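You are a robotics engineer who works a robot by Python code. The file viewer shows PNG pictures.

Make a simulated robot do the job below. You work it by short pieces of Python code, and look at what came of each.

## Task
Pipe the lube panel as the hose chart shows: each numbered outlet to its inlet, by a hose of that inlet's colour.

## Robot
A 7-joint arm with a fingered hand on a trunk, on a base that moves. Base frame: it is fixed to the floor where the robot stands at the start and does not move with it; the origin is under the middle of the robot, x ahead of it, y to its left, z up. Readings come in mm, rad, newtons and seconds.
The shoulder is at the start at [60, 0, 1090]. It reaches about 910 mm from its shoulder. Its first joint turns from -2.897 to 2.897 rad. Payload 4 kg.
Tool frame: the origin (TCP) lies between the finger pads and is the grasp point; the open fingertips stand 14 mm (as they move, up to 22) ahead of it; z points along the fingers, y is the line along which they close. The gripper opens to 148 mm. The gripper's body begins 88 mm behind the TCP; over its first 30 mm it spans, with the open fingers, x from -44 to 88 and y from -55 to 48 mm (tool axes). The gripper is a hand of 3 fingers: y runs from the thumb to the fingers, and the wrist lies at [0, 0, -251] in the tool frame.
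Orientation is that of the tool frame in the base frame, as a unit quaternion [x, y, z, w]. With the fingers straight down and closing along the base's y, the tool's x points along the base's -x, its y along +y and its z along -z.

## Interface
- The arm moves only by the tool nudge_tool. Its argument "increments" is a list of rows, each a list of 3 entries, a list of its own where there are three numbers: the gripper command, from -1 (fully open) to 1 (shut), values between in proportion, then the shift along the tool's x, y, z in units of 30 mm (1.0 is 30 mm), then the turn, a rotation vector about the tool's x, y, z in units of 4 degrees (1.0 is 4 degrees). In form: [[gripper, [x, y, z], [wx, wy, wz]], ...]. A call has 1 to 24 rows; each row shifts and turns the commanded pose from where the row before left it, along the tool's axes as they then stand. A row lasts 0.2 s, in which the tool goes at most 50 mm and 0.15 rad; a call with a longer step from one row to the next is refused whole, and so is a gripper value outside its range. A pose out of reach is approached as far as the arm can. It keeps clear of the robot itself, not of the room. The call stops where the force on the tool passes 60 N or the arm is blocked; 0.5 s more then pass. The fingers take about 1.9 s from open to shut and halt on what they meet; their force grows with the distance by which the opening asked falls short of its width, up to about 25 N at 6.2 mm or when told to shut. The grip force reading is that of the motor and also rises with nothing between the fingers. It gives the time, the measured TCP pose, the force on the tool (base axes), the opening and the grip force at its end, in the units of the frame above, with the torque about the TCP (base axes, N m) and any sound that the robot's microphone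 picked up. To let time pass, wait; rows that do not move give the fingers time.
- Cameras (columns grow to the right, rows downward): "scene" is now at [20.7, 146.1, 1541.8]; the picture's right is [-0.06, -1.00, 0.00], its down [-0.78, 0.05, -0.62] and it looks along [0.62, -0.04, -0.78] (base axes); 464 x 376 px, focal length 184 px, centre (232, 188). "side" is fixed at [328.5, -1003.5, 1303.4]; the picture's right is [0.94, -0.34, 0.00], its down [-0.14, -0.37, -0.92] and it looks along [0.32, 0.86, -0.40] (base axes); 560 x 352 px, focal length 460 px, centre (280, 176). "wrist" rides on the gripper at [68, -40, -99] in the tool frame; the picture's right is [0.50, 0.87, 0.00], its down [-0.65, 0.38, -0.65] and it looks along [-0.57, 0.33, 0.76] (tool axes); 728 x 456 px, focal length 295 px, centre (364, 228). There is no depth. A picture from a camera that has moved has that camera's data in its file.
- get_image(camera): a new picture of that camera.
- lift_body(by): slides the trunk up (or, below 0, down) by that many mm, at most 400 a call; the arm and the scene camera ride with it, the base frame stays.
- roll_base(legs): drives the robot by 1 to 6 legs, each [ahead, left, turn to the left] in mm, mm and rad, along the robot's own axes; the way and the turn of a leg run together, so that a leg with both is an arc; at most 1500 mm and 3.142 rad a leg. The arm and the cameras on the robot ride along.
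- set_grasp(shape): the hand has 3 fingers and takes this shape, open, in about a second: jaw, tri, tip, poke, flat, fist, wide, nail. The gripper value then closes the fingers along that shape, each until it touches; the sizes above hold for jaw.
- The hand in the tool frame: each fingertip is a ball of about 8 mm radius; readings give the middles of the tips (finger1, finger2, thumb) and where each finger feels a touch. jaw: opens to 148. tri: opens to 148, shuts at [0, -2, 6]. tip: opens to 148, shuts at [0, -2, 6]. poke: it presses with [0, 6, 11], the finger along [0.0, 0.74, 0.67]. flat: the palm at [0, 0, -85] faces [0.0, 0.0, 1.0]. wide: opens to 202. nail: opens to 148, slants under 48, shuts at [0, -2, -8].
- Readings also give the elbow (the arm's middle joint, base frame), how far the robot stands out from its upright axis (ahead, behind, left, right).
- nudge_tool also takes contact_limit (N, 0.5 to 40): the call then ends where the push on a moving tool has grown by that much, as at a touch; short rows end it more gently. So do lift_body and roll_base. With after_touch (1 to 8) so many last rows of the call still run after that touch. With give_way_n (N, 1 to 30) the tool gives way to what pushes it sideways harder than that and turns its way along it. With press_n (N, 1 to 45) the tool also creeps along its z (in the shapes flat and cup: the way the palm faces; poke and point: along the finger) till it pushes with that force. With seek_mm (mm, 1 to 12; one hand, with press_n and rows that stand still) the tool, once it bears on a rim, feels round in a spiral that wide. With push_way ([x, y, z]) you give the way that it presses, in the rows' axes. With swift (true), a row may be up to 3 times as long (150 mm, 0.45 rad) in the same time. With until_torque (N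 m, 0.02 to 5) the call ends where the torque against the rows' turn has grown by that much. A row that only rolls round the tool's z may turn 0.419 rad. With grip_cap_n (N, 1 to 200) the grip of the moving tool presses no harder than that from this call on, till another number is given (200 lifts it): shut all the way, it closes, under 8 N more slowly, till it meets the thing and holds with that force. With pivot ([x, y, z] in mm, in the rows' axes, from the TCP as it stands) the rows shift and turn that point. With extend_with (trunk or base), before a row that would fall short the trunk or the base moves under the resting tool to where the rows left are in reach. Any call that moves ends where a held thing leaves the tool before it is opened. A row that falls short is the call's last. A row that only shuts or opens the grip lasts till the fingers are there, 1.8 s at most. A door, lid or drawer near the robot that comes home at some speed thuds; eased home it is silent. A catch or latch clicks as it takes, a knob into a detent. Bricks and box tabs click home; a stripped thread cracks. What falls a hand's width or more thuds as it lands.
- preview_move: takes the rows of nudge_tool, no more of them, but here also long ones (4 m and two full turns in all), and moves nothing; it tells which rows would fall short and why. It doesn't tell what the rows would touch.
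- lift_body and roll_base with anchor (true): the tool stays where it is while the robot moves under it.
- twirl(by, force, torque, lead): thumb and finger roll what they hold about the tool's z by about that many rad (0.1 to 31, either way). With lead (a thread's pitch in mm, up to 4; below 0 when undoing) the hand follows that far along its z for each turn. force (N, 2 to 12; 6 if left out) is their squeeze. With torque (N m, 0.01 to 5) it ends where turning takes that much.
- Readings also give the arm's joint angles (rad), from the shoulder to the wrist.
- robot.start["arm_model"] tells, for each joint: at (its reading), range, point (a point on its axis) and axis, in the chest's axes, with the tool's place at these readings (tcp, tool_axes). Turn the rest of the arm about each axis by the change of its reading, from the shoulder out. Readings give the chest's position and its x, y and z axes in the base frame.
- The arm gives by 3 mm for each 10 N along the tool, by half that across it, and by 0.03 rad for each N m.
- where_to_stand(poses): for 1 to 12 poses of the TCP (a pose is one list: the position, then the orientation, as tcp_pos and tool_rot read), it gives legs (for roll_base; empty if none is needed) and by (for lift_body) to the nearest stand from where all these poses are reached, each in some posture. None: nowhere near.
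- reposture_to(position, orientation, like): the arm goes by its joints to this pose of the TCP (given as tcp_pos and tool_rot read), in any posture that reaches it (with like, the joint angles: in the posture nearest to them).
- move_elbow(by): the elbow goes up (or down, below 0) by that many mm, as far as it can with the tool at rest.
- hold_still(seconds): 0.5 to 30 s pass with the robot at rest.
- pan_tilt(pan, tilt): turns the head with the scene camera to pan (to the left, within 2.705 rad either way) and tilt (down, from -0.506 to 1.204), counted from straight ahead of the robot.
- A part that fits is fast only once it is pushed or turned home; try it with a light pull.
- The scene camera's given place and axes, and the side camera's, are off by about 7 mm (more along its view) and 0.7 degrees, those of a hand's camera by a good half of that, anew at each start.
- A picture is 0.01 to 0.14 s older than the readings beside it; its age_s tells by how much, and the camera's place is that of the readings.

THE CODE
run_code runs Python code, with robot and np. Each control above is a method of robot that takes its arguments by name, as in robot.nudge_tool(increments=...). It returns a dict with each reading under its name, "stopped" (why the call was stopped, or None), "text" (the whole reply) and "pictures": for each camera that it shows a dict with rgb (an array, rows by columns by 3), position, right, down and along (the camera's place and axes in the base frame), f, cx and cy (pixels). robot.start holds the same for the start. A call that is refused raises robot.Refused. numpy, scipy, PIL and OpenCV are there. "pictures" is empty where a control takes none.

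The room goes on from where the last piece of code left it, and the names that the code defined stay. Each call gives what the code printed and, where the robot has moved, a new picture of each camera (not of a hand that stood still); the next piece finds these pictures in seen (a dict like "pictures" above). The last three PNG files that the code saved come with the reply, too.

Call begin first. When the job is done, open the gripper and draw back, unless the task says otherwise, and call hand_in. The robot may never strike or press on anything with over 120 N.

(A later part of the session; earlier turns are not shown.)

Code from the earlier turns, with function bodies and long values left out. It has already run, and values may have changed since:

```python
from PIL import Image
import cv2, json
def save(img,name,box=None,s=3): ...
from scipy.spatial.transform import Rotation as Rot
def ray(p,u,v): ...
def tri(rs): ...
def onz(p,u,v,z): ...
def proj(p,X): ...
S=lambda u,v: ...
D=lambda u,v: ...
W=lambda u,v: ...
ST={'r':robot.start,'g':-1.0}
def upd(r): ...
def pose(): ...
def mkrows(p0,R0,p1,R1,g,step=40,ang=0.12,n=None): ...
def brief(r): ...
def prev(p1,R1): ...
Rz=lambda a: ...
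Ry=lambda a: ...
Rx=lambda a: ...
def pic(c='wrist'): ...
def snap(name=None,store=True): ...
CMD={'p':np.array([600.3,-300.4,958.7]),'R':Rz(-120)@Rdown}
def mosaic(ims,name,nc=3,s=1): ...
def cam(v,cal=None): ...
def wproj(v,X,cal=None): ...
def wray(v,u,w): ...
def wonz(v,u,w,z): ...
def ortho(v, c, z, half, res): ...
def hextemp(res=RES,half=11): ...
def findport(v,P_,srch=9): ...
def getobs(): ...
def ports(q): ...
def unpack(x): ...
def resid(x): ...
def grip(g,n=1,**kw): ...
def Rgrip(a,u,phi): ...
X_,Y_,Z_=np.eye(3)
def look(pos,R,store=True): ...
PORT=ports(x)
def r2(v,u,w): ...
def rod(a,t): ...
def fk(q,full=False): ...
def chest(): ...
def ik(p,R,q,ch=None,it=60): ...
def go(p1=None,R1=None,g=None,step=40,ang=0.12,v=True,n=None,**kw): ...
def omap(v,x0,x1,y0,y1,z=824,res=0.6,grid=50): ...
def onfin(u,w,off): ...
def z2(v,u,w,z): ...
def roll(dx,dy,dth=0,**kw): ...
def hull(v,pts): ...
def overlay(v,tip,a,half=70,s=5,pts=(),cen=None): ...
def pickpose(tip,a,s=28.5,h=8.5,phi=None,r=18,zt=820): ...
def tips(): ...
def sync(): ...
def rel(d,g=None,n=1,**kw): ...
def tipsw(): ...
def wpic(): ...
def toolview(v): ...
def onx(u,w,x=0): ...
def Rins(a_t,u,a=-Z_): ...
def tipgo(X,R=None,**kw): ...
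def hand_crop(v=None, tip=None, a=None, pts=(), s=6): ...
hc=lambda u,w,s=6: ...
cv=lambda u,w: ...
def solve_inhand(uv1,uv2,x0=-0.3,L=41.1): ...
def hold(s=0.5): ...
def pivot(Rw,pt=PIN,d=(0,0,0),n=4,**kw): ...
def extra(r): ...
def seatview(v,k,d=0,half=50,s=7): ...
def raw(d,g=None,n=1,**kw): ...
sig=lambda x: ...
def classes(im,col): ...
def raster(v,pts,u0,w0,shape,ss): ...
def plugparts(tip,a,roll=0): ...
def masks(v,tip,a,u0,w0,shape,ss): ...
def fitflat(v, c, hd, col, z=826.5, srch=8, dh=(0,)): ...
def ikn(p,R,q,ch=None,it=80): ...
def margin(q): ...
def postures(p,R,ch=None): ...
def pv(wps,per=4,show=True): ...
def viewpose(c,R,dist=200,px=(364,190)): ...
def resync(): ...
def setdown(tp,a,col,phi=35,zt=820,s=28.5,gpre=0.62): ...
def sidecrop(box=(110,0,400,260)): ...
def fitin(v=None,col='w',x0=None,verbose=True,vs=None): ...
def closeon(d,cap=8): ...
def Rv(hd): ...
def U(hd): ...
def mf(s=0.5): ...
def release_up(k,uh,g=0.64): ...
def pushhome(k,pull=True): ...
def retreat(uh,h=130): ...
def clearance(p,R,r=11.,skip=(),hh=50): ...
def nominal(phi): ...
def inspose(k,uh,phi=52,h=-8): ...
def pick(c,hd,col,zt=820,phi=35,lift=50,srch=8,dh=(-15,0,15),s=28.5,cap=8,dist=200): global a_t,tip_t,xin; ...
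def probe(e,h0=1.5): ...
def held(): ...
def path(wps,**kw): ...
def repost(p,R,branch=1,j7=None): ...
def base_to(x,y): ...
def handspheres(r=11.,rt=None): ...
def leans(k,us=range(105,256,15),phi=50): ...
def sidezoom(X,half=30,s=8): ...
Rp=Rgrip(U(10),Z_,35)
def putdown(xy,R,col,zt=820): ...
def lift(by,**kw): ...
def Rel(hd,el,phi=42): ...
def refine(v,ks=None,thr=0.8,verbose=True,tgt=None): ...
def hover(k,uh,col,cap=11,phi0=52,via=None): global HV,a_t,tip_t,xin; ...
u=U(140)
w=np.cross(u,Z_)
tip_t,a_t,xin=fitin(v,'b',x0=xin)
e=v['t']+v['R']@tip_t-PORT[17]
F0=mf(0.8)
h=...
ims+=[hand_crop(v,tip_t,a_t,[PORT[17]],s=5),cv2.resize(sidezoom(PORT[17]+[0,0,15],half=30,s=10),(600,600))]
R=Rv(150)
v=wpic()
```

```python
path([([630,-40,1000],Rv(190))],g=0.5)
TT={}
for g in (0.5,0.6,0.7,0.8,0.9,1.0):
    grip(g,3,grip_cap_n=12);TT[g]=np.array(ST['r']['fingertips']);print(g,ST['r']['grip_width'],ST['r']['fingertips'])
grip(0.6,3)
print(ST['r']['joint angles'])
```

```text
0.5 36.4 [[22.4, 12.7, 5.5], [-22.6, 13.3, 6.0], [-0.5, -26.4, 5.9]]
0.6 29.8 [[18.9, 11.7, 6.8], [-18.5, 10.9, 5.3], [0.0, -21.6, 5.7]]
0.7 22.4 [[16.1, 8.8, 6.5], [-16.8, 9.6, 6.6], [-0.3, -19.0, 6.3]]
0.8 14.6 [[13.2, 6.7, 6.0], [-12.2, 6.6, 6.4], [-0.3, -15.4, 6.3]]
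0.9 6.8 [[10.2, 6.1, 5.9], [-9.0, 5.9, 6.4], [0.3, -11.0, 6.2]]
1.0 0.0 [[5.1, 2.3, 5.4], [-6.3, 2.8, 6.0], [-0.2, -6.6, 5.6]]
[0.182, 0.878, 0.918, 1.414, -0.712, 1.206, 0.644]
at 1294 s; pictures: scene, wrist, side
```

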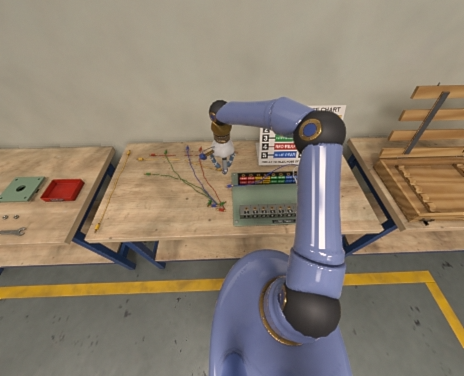

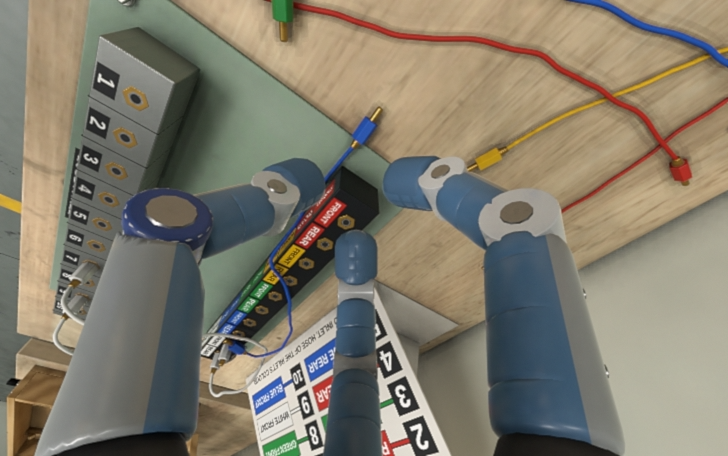

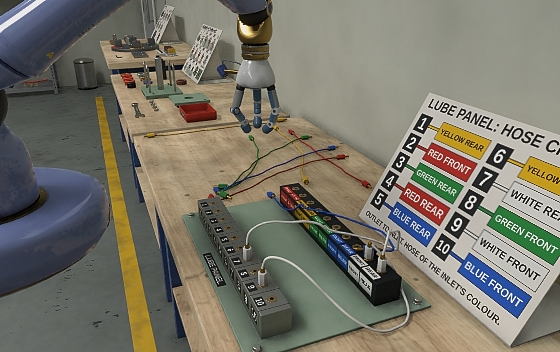

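```python
def vpinch(xy,hd,zt=820,g=0.62,cap=12,off=2,lift=15,high=120):
    R=Rv(hd);p=np.array([xy[0],xy[1],0.])-U(hd)*off
    path([(p+[0,0,zt+high],R)],g=g);path([(p+[0,0,zt+28],R)],step=20);resync();v0=wpic()
    r=go(p+[0,0,zt+8],R,v=False,step=1.5,contact_limit=3);hold();print('down',tipsw()[:,2]);sync()
    raw([0,0,0.6]);grip(1,5,grip_cap_n=cap);tips();raw([0,0,lift],n=3);hold();tips();v1=wpic()
    return [np.array(Image.fromarray(v['rgb']).crop((260,110,460,310)).resize((500,500),Image.BICUBIC)) for v in(v0,v1)]
v=wpic();tp,a,q=fitflat(v,(651,-63),91,'b',z=828)
c=tp-24.15*a+a*5;print(c)
ims=vpinch(c[:2],188);mosaic(ims,'a.png',2)
```

```text
fit b centre [653.6  -64.43] hd 94.9 q 0.44
[653.18 -59.45 828.  ]
t 1298.8 p [653.8, -60.1, 842.3] F [0.3, 4.0, 0.7] w 27.9 ff 0.1 stop stopped in row 7: the force on the tool changed by as much as was asked; the commanded pose now lies on the row's line, as far along as the tool got
   err [-1.36 -0.93 14.3 ] [-0.23 -0.26  0.28]
   >> touch: [-, [-48.0, 23.1, -28.2], -]
   >> stopped in row 7: the force on the tool changed by as much as was asked; the commanded pose now lies on the row's line, as far along as the tool got
down [836.45 836.52 836.32]
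w 10.6 ff 11.4 tips [[10.3, 6.7, 5.1], [-12.5, 7.6, 6.4], [-0.8, -9.9, 5.1]] touch [[9.4, 3.5, 13.0], [-11.7, 3.6, 13.2], [-1.9, -5.6, 8.4]] F [0.26, 0.6, 1.11]
w 10.1 ff 11.7 tips [[10.3, 6.7, 5.1], [-12.5, 7.6, 6.4], [-0.8, -9.9, 5.1]] touch [[9.8, 2.5, 12.7], [-11.5, 3.5, 13.2], [-0.7, -6.0, 8.1]] F [0.29, 0.06, 0.18]
at 1304 s; pictures: scene, wrist, side, a.png
```

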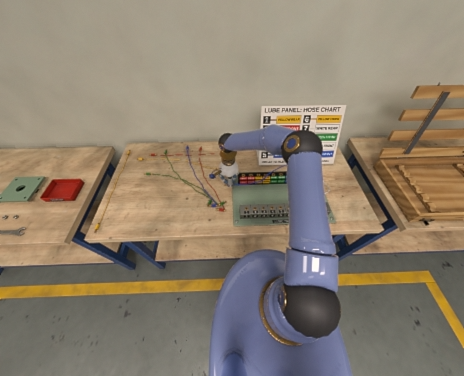

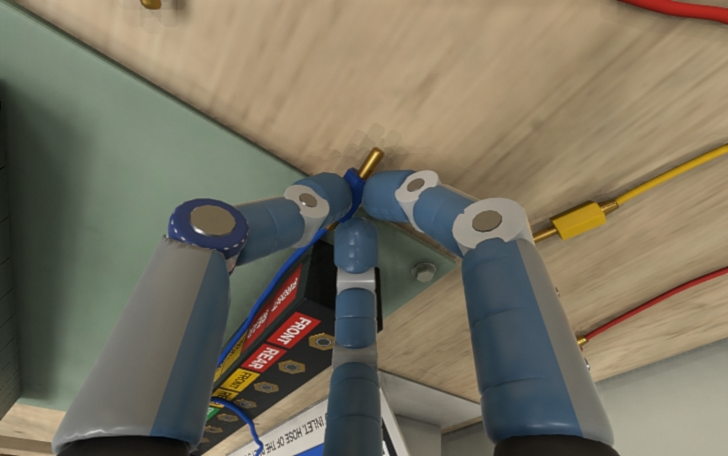

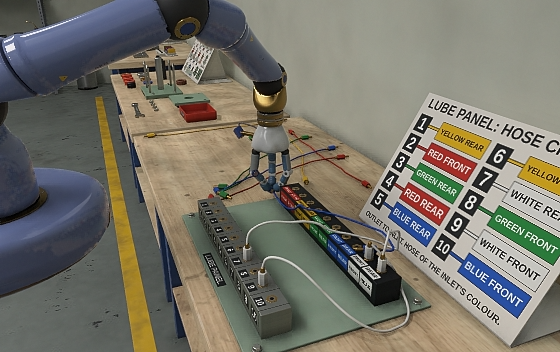

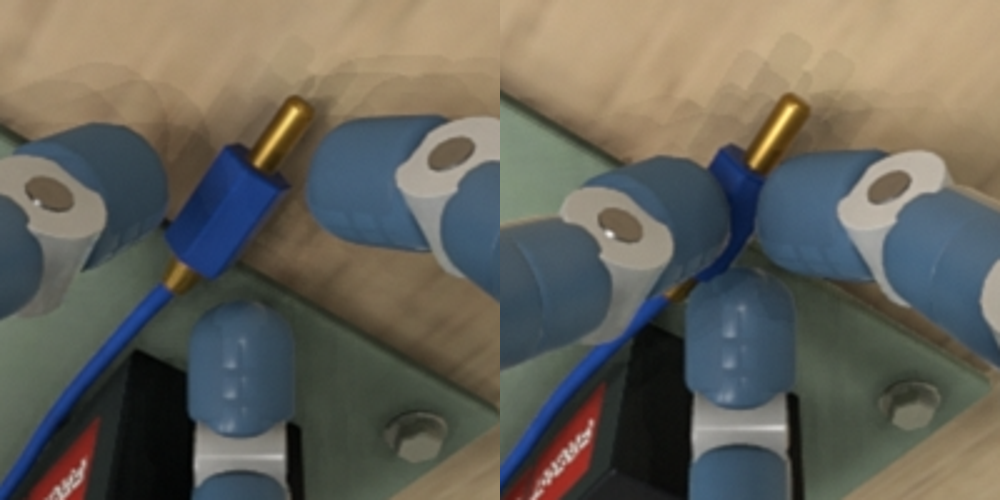

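```python
raw([-6,28,0],n=3);sync()
r=go([CMD['p'][0],CMD['p'][1],830],v=False,step=1.5,contact_limit=2.5);hold();print(tipsw()[:,2]);grip(0.62,3);sync()
r=go([CMD['p'][0],CMD['p'][1],828],v=False,step=1.5,contact_limit=3);hold();print(tipsw()[:,2]);sync()
v0=wpic();raw([0,0,0.6]);grip(1,5,grip_cap_n=14);tips();raw([0,0,20],n=3);hold();tips();v1=wpic()
mosaic([np.array(Image.fromarray(v['rgb']).crop((260,110,460,310)).resize((500,500),Image.BICUBIC)) for v in(v0,v1)],'a.png',2)
pv([([660,-20,1000],CMD['R']),([620,-100,1200],CMD['R']),([590,-200,1350],CMD['R'])])
```

```text
t 1307.2 p [648.9, -34.1, 843.8] F [-0.2, -1.0, 0.9] w 9.6 ff 12.1 stop stopped in row 11: the force on the tool changed by as much as was asked; the commanded pose now lies on the row's line, as far along as the tool got
   err [-0.6 -0.6 13.8] [ 0.08  0.09 -0.  ]
   >> touch: [[9.5, 3.6, 13.2], [-12.4, 1.8, 13.2], [-0.6, -7.6, 8.5]]
   >> stopped in row 11: the force on the tool changed by as much as was asked; the commanded pose now lies on the row's line, as far along as the tool got
[838.67 837.43 838.9 ]
t 1311.5 p [648.3, -32.9, 834.4] F [-0.3, -0.4, 1.8] w 28.6 ff 0.0 stop stopped in row 8: the force on the tool changed by as much as was asked; the commanded pose now lies on the row's line, as far along as the tool got
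   err [-0.7  1.2  6.4] [0. 0. 0.]
   >> touch: [[18.8, 7.7, 15.1], -, -]
   >> stopped in row 8: the force on the tool changed by as much as was asked; the commanded pose now lies on the row's line, as far along as the tool got
[828.24 828.95 828.51]
w 14.6 ff 4.8 tips [[10.0, 6.9, 4.7], [-10.1, 6.4, 3.7], [-0.3, -15.6, 6.0]] touch [[8.3, 3.2, 7.2], [-8.7, 0.6, 6.8], [-1.2, -9.9, 7.8]] F [0.08, 0.13, 0.71]
w 12.6 ff 14.3 tips [[8.1, 4.9, 3.6], [-8.8, 6.4, 4.0], [-0.5, -12.5, 5.6]] touch [[7.1, 1.5, 9.0], [-6.9, 1.8, 11.6], [-1.4, -9.1, 7.0]] F [0.05, 0.07, 0.0]
PV: would fall short: row 12 (row 12: joint 6 at its end (1 is at the shoulder); short by 8.0 mm and 0.0 rad; no clear posture reaches the last pose from here; it does with the base 100.0 mm ahead and 0.0 to the left; it does with the tool turned by [0.035, -0.262, 0.0] rad about the base axes; with extend_with the robot looks for a place from which the rows are in reach)
fingertips at the last pose, as now bent (base frame): [[595.0, -192.0, 1346.0], [598.0, -208.0, 1346.0], [578.0, -203.0, 1345.0]]
at 1316 s; pictures: scene, wrist, side, a.png
```

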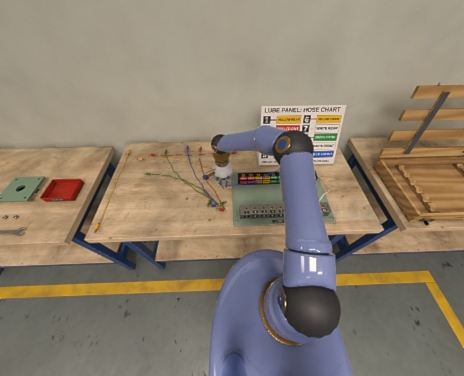

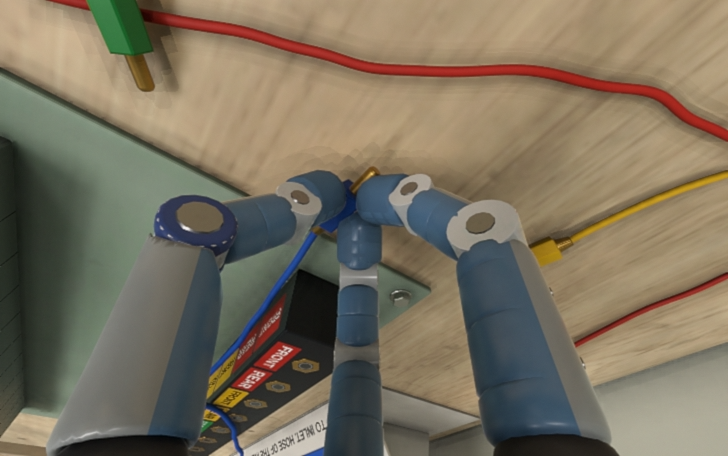

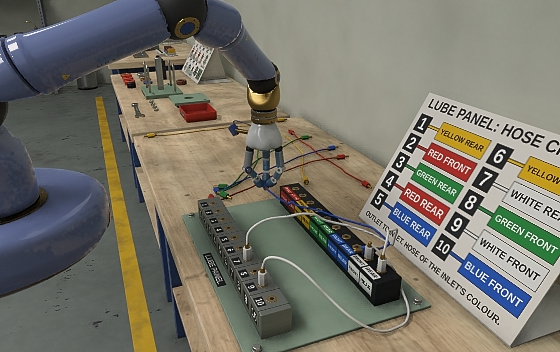

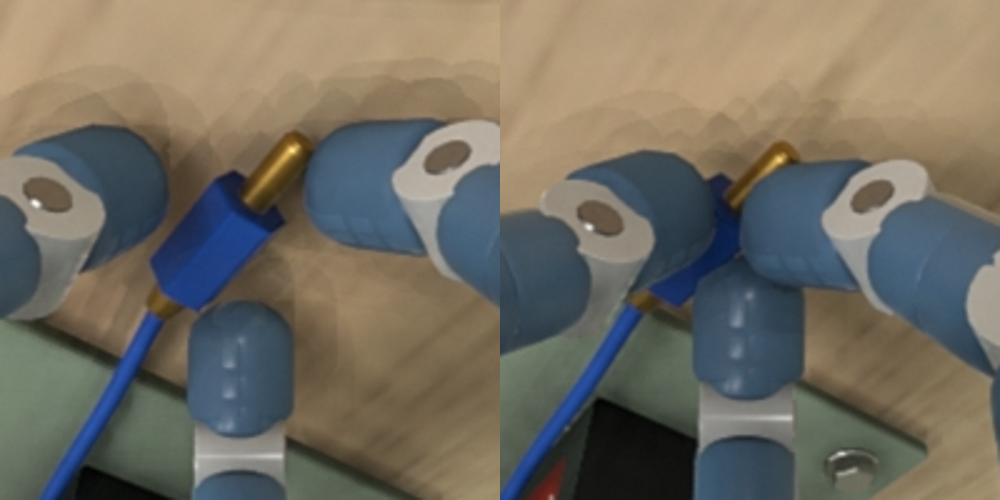

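```python
R=CMD['R'].copy();ims=[]
for p in ([670,-30,960],[680,10,1040],[670,20,1120],[650,-20,1200]):
    r=go(p,R,v=False,step=15);print(p,mf(0.5),ST['r']['grip_width'],r['stopped']);ims.append(sidecrop((200,20,440,320)))
    if r['stopped']:break
mosaic(ims,'a.png',4,2)
```

```text
[670, -30, 960] [-0.2  -0.12 -0.2 ] 12.3 None
[680, 10, 1040] [-0.07  0.47 -0.32] 12.3 None
[670, 20, 1120] [-0.02 -0.05 -0.36] 12.3 None
[650, -20, 1200] [-0.12  0.03 -0.16] 12.5 None
at 1326 s; pictures: scene, wrist, side, a.png
```

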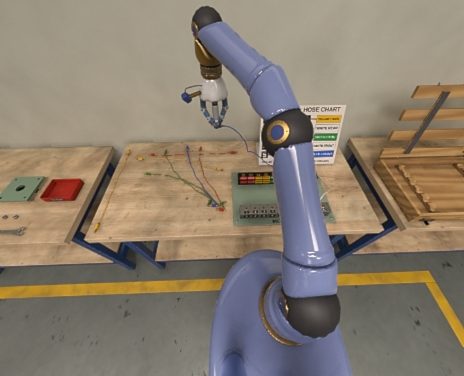

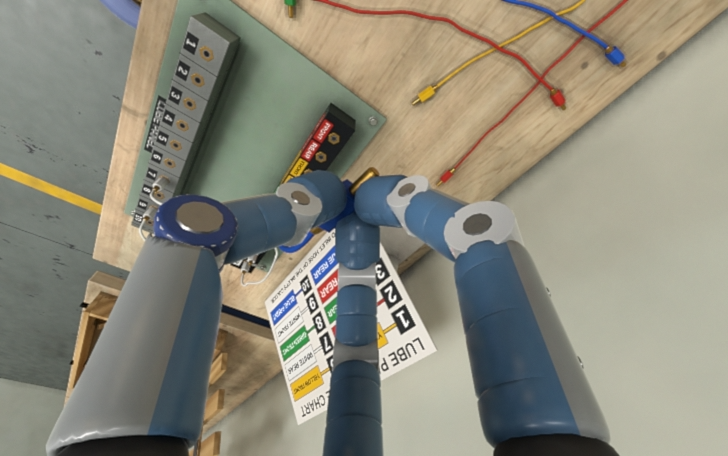

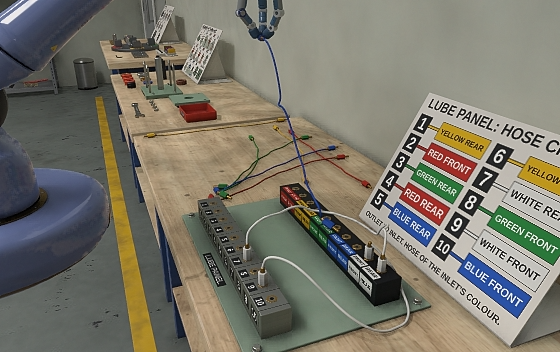

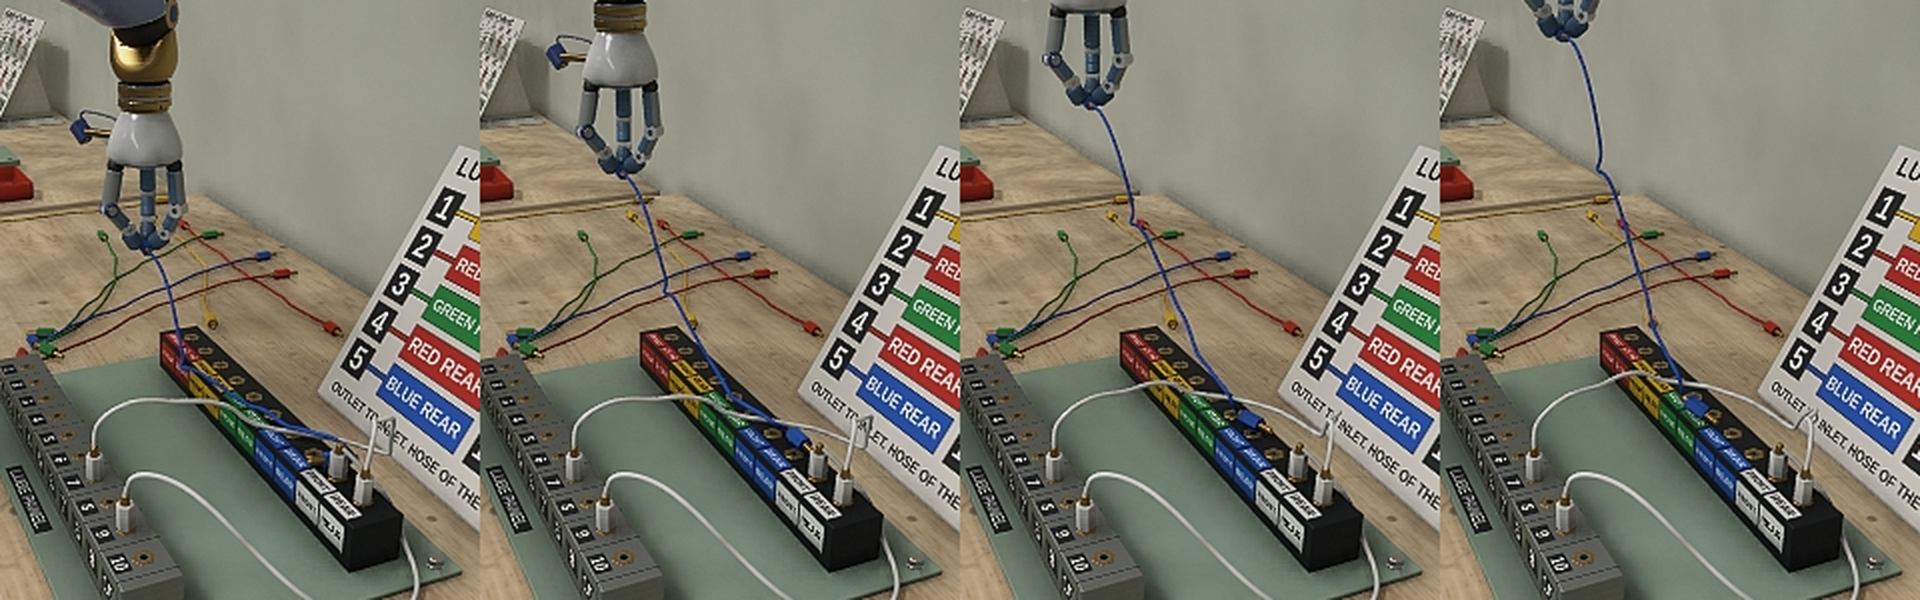

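```python
wps=[([520,0,1200],R),([490,60,1170],R),([510,150,1090],R)]
pv(wps);ims=[]
for p,_ in wps:
    r=go(p,R,v=False,step=12);print(p,mf(0.5),ST['r']['grip_width'],r['stopped']);ims.append(sidecrop((130,20,440,320)))
    if r['stopped']:break
mosaic(ims,'a.png',3,2)
s=pic('scene');save(s['rgb'],'b.png',(150,120,350,240),6)
```

```text
PV: every row is in reach
fingertips at the last pose, as now bent (base frame): [[516.0, 156.0, 1087.0], [519.0, 142.0, 1086.0], [499.0, 147.0, 1086.0]]
[520, 0, 1200] [ 0.07 -0.33 -0.62] 12.0 None
[490, 60, 1170] [-0.15 -0.02 -0.51] 12.1 None
[510, 150, 1090] [-0.03 -0.86 -0.02] 12.1 None
at 1337 s; pictures: scene, wrist, side, a.png, b.png
```

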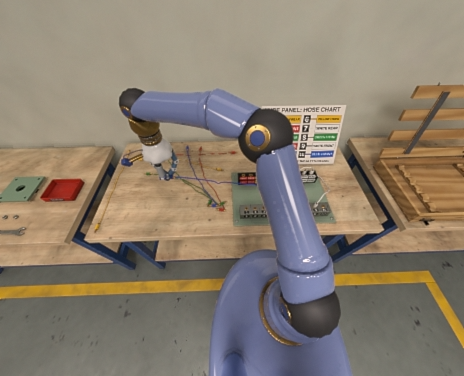

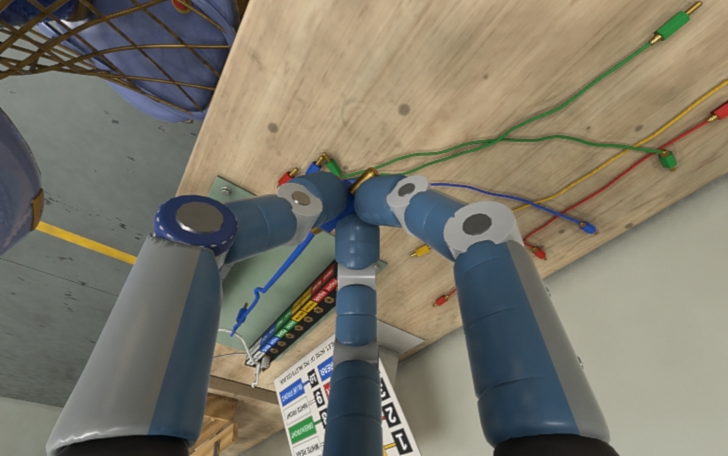

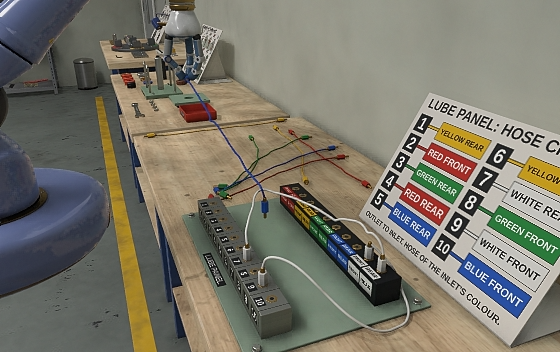

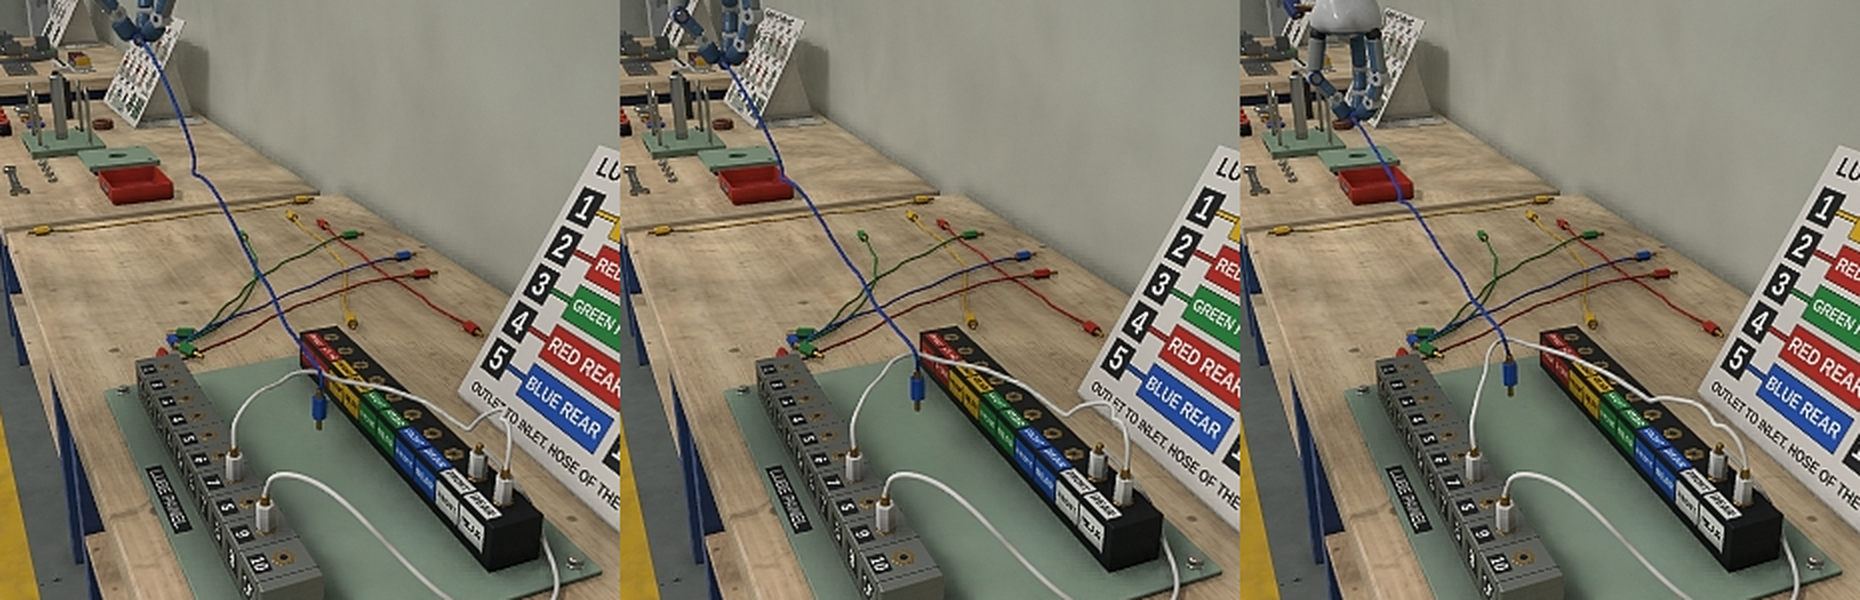

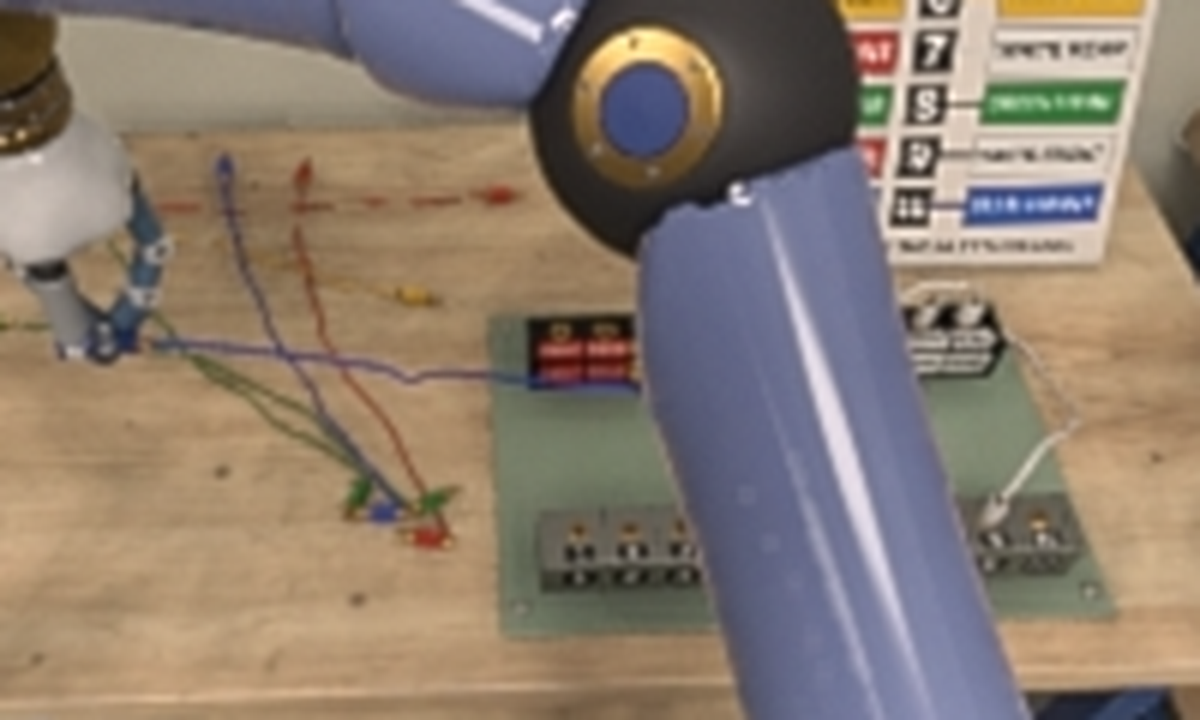

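```python
Rt=Ry(-35)@R
wps=[([520,-80,1230],Ry(-15)@R),([550,-290,1320],Rt),([550,-300,1450],Ry(-50)@R)]
r=pv(wps);ims=[]
assert 'every row' in r['text']
for p,R_ in wps:
    r=go(p,R_,v=False,step=20);print(p,mf(0.5),ST['r']['grip_width'],r['stopped'],ST['r']['joint angles']);ims.append(sidecrop((130,20,440,320)))
    if r['stopped']:break
mosaic(ims,'a.png',3,2)
```

```text
PV: every row is in reach
fingertips at the last pose, as now bent (base frame): [[558.0, -293.0, 1451.0], [561.0, -308.0, 1452.0], [547.0, -303.0, 1438.0]]
[520, -80, 1230] [ 0.06 -0.26 -0.35] 12.0 None [0.625, 0.021, 1.068, 1.689, -0.136, 1.213, 0.335]
[550, -290, 1320] [-0.11  0.15 -0.09] 12.0 None [0.756, -0.236, 0.429, 1.751, 0.316, 1.031, -0.529]
[550, -300, 1450] [ 0.05 -0.35 -0.66] 13.3 None [0.771, -0.284, 0.325, 1.524, 0.461, 1.087, -0.6]
at 1349 s; pictures: scene, wrist, side, a.png
```

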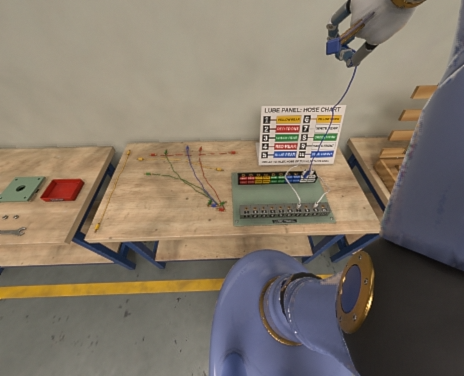

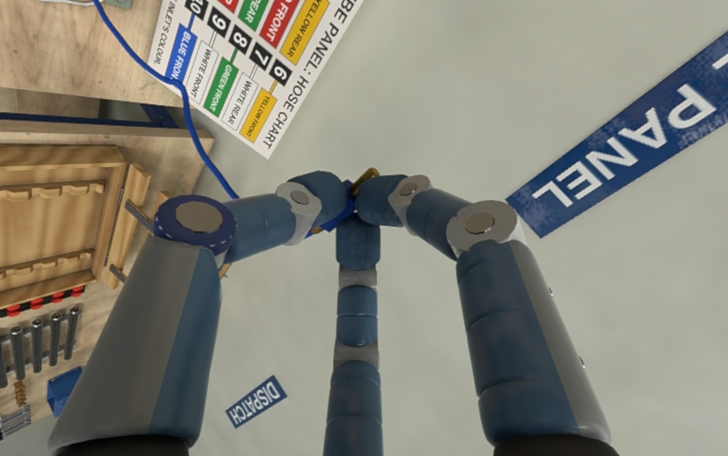

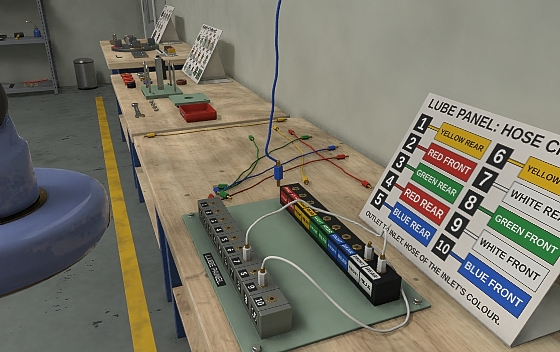

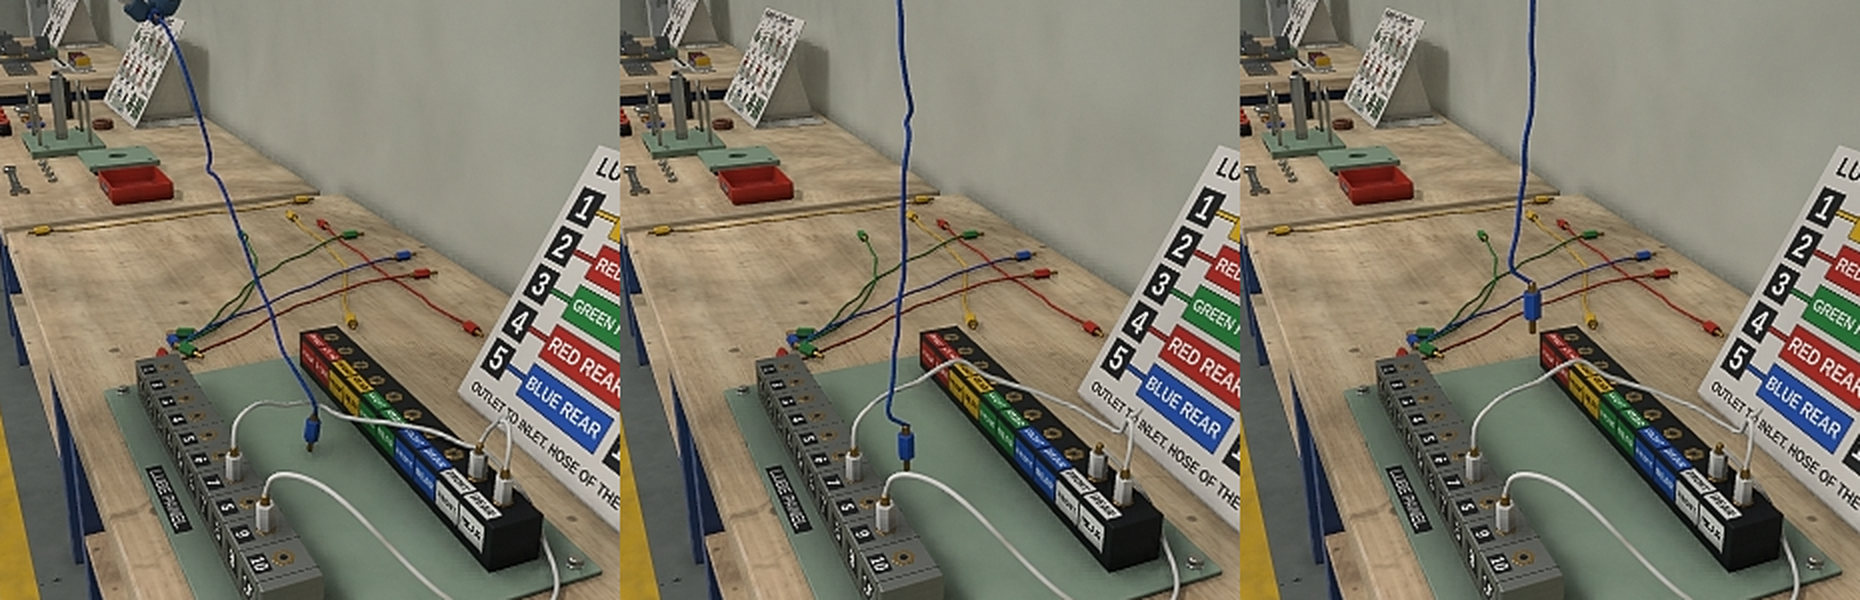

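```python
wps=[([580,-130,1450],Ry(-50)@R),([585,-130,1330],Ry(-30)@R),([580,-30,1260],Ry(-20)@R),([560,110,1150],R),([545,220,1000],R)]
r=pv(wps);ims=[]
assert 'every row' in r['text']
for p,R_ in wps:
    r=go(p,R_,v=False,step=15);print(p,mf(0.5),ST['r']['grip_width'],r['stopped']);ims.append(sidecrop((130,20,440,320)))
    if r['stopped']:break
mosaic(ims,'a.png',3,2)
v=wpic();save(omap(v,400,800,-460,200,z=830,res=0.6),'b.png',None,1)
```

```text
PV: every row is in reach
fingertips at the last pose, as now bent (base frame): [[552.0, 227.0, 996.0], [555.0, 213.0, 997.0], [535.0, 218.0, 997.0]]
[580, -130, 1450] [ 0.08  0.07 -0.43] 13.1 None
[585, -130, 1330] [-0.12 -0.02 -0.34] 13.0 None
[580, -30, 1260] [-0.22  0.19 -0.25] 12.9 None
[560, 110, 1150] [-0.01 -0.1  -0.58] 12.9 None
[545, 220, 1000] [0.07 0.23 0.04] 12.9 None
at 1367 s; pictures: scene, wrist, side, a.png, b.png
```

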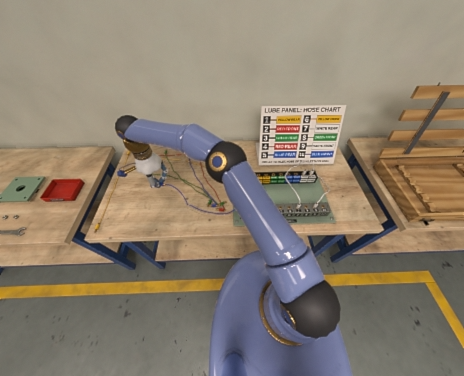

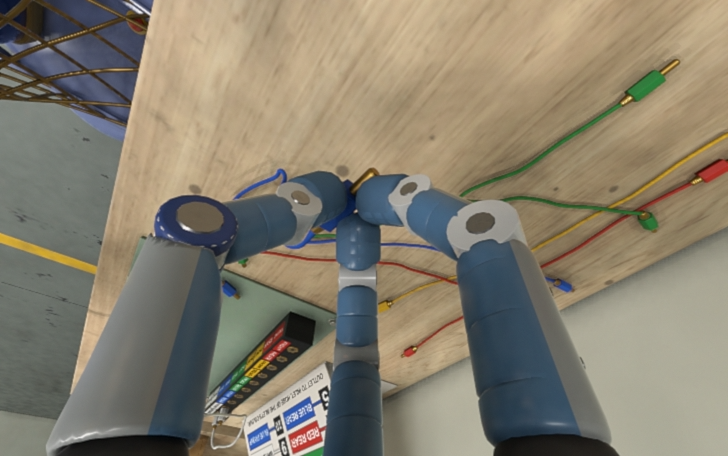

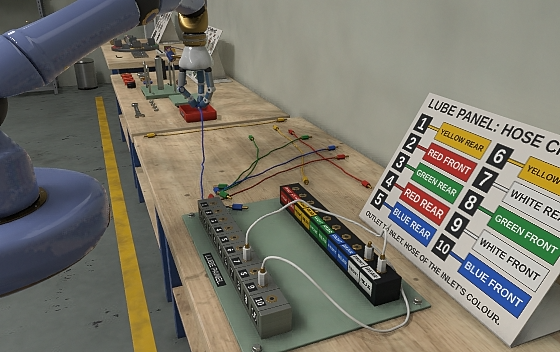

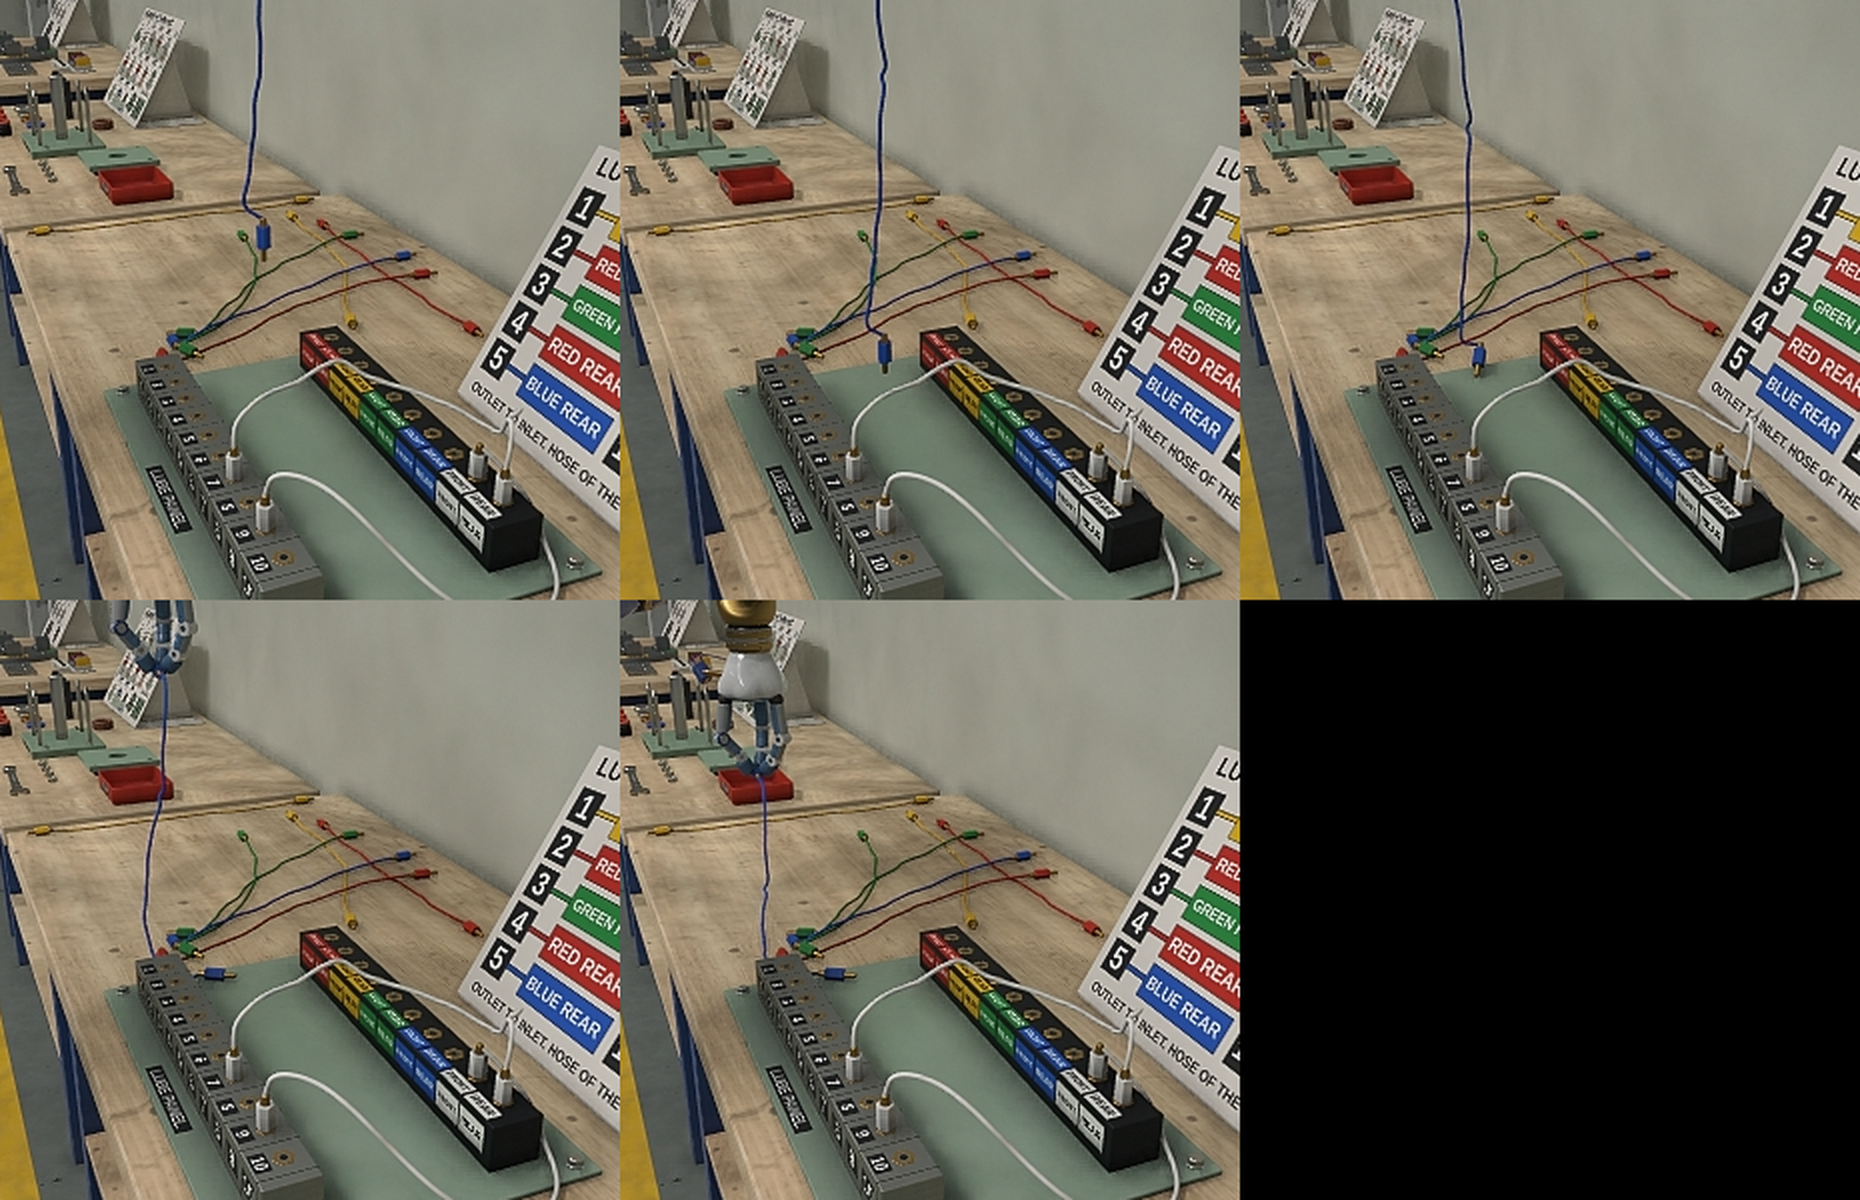

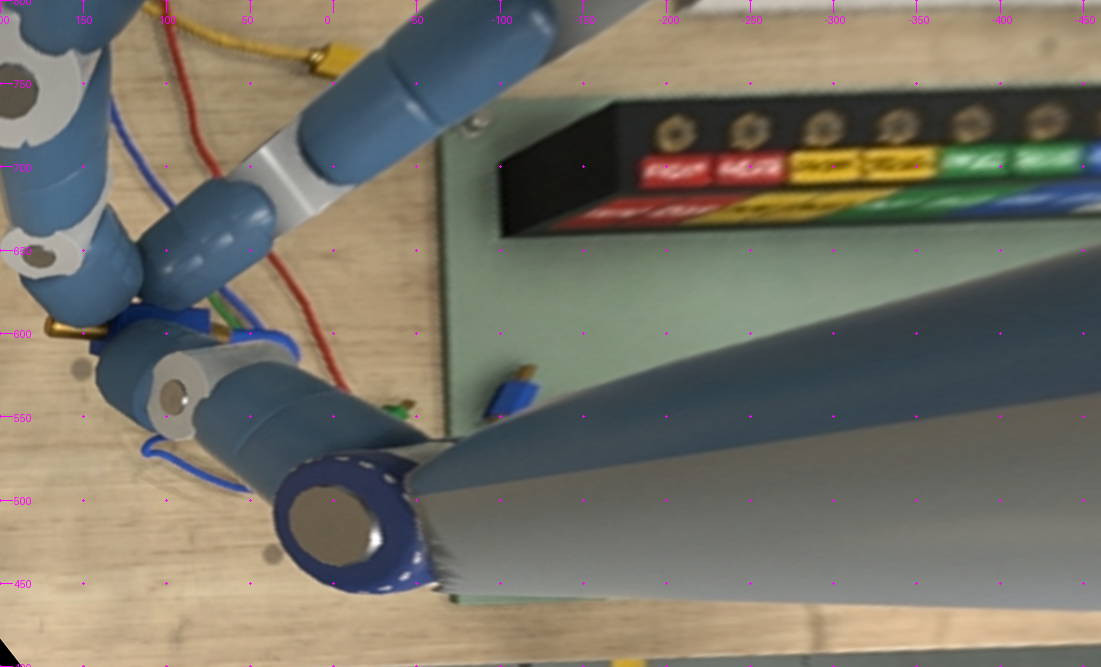

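```python
path([([530,290,880],R),([530,300,842],R)],step=12)
r=go([530,300,830],R,v=False,step=1.5,contact_limit=2.5);hold();grip(0.6,3);sync()
path([([530,300,900],R),([560,20,1020],Rv(150))],g=0.2);hold();v=wpic()
save(omap(v,400,800,-460,120,z=830,res=0.5),'a.png',None,1)
tp,a,q=fitflat(v,(558,-108),-35,'b',z=832.5,srch=12,dh=(-15,0,15))
p,Rp=pickpose(tp,a,s=28.5,phi=35,zt=826);print(clearance(p,Rp,22))
```

```text
t 1370.2 p [531.5, 293.9, 861.3] F [-1.0, 0.2, -0.5] w 12.2 ff 9.9 stop None
   err [ 1.5 -6.1 19.3] [ 0.42 -0.21 -0.07]
   >> touch: [[6.7, 0.8, 11.0], [-8.2, 2.1, 14.0], [-0.8, -8.3, 7.1]]
   >> out of reach, approached as far as the arm can: row 3 (row 3: the arm is stretched; short by 10.0 mm and 0.0 rad)
Traceback (most recent call last):
  File "code115", line 2, in <module>
    path([([530,290,880],R),([530,300,842],R)],step=12)
    ~~~~^^^^^^^^^^^^^^^^^^^^^^^^^^^^^^^^^^^^^^^^^^^^^^^
  File "code60", line 10, in path
    if r['bad'] and (r['stopped'] or 'short' in r['text']): raise RuntimeError('path stopped')
                                                            ^^^^^^^^^^^^^^^^^^^^^^^^^^^^^^^^^^
RuntimeError: path stopped
at 1370 s; pictures: scene, wrist, side
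```

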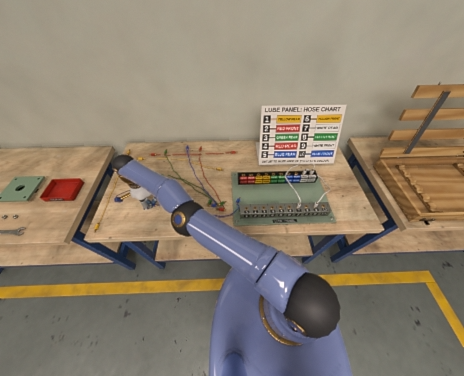

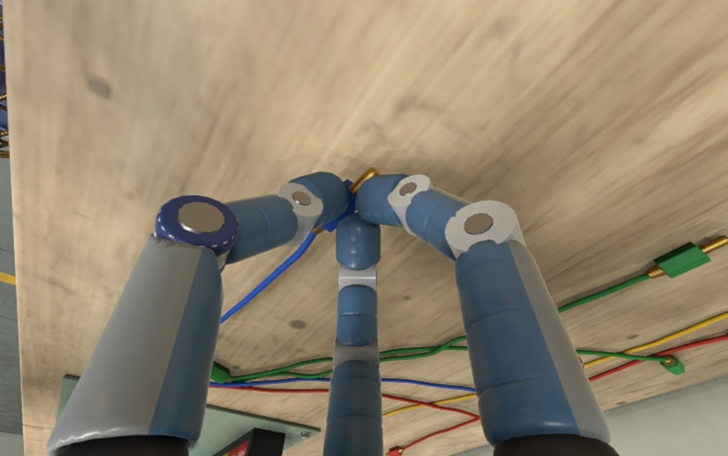

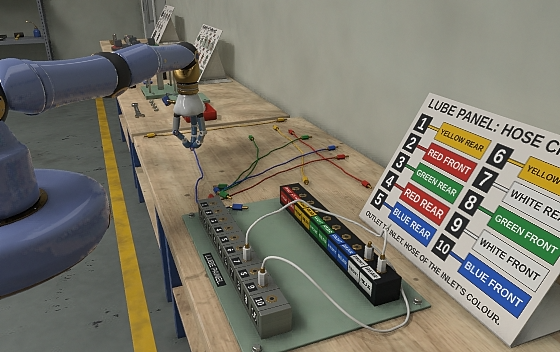

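```python
path([([510,270,850],R),([510,270,842],R)],step=10)
r=go([510,270,830],R,v=False,step=1.5,contact_limit=2.5);hold();grip(0.6,3);sync()
path([([510,265,900],R),([560,20,1020],Rv(150))],g=0.2);hold();v=wpic()
save(omap(v,400,800,-460,120,z=830,res=0.5),'a.png',None,1)
tp,a,q=fitflat(v,(558,-108),-35,'b',z=832.5,srch=12,dh=(-15,0,15))
p,Rp=pickpose(tp,a,s=28.5,phi=35,zt=826);print(clearance(p,Rp,22))
```

```text
t 1373.3 p [510.2, 270.7, 838.0] F [0.0, -0.5, 1.2] w 12.5 ff 11.4 stop stopped in row 4: the force on the tool changed by as much as was asked; the commanded pose now lies on the row's line, as far along as the tool got
   err [0.2 0.7 8. ] [-0.08 -0.09 -0.07]
   >> touch: [[7.7, 0.4, 10.4], [-9.3, 2.1, 13.6], [-0.8, -8.1, 7.7]]
   >> stopped in row 4: the force on the tool changed by as much as was asked; the commanded pose now lies on the row's line, as far along as the tool got
fit b centre [ 559.42 -104.34] hd -28.3 q 0.25
[('f30', 'ob', -11.0), ('body', 'ob', 23.4), ('arm', 'ob', 38.4)]
at 1379 s; pictures: scene, wrist, side, a.png
```

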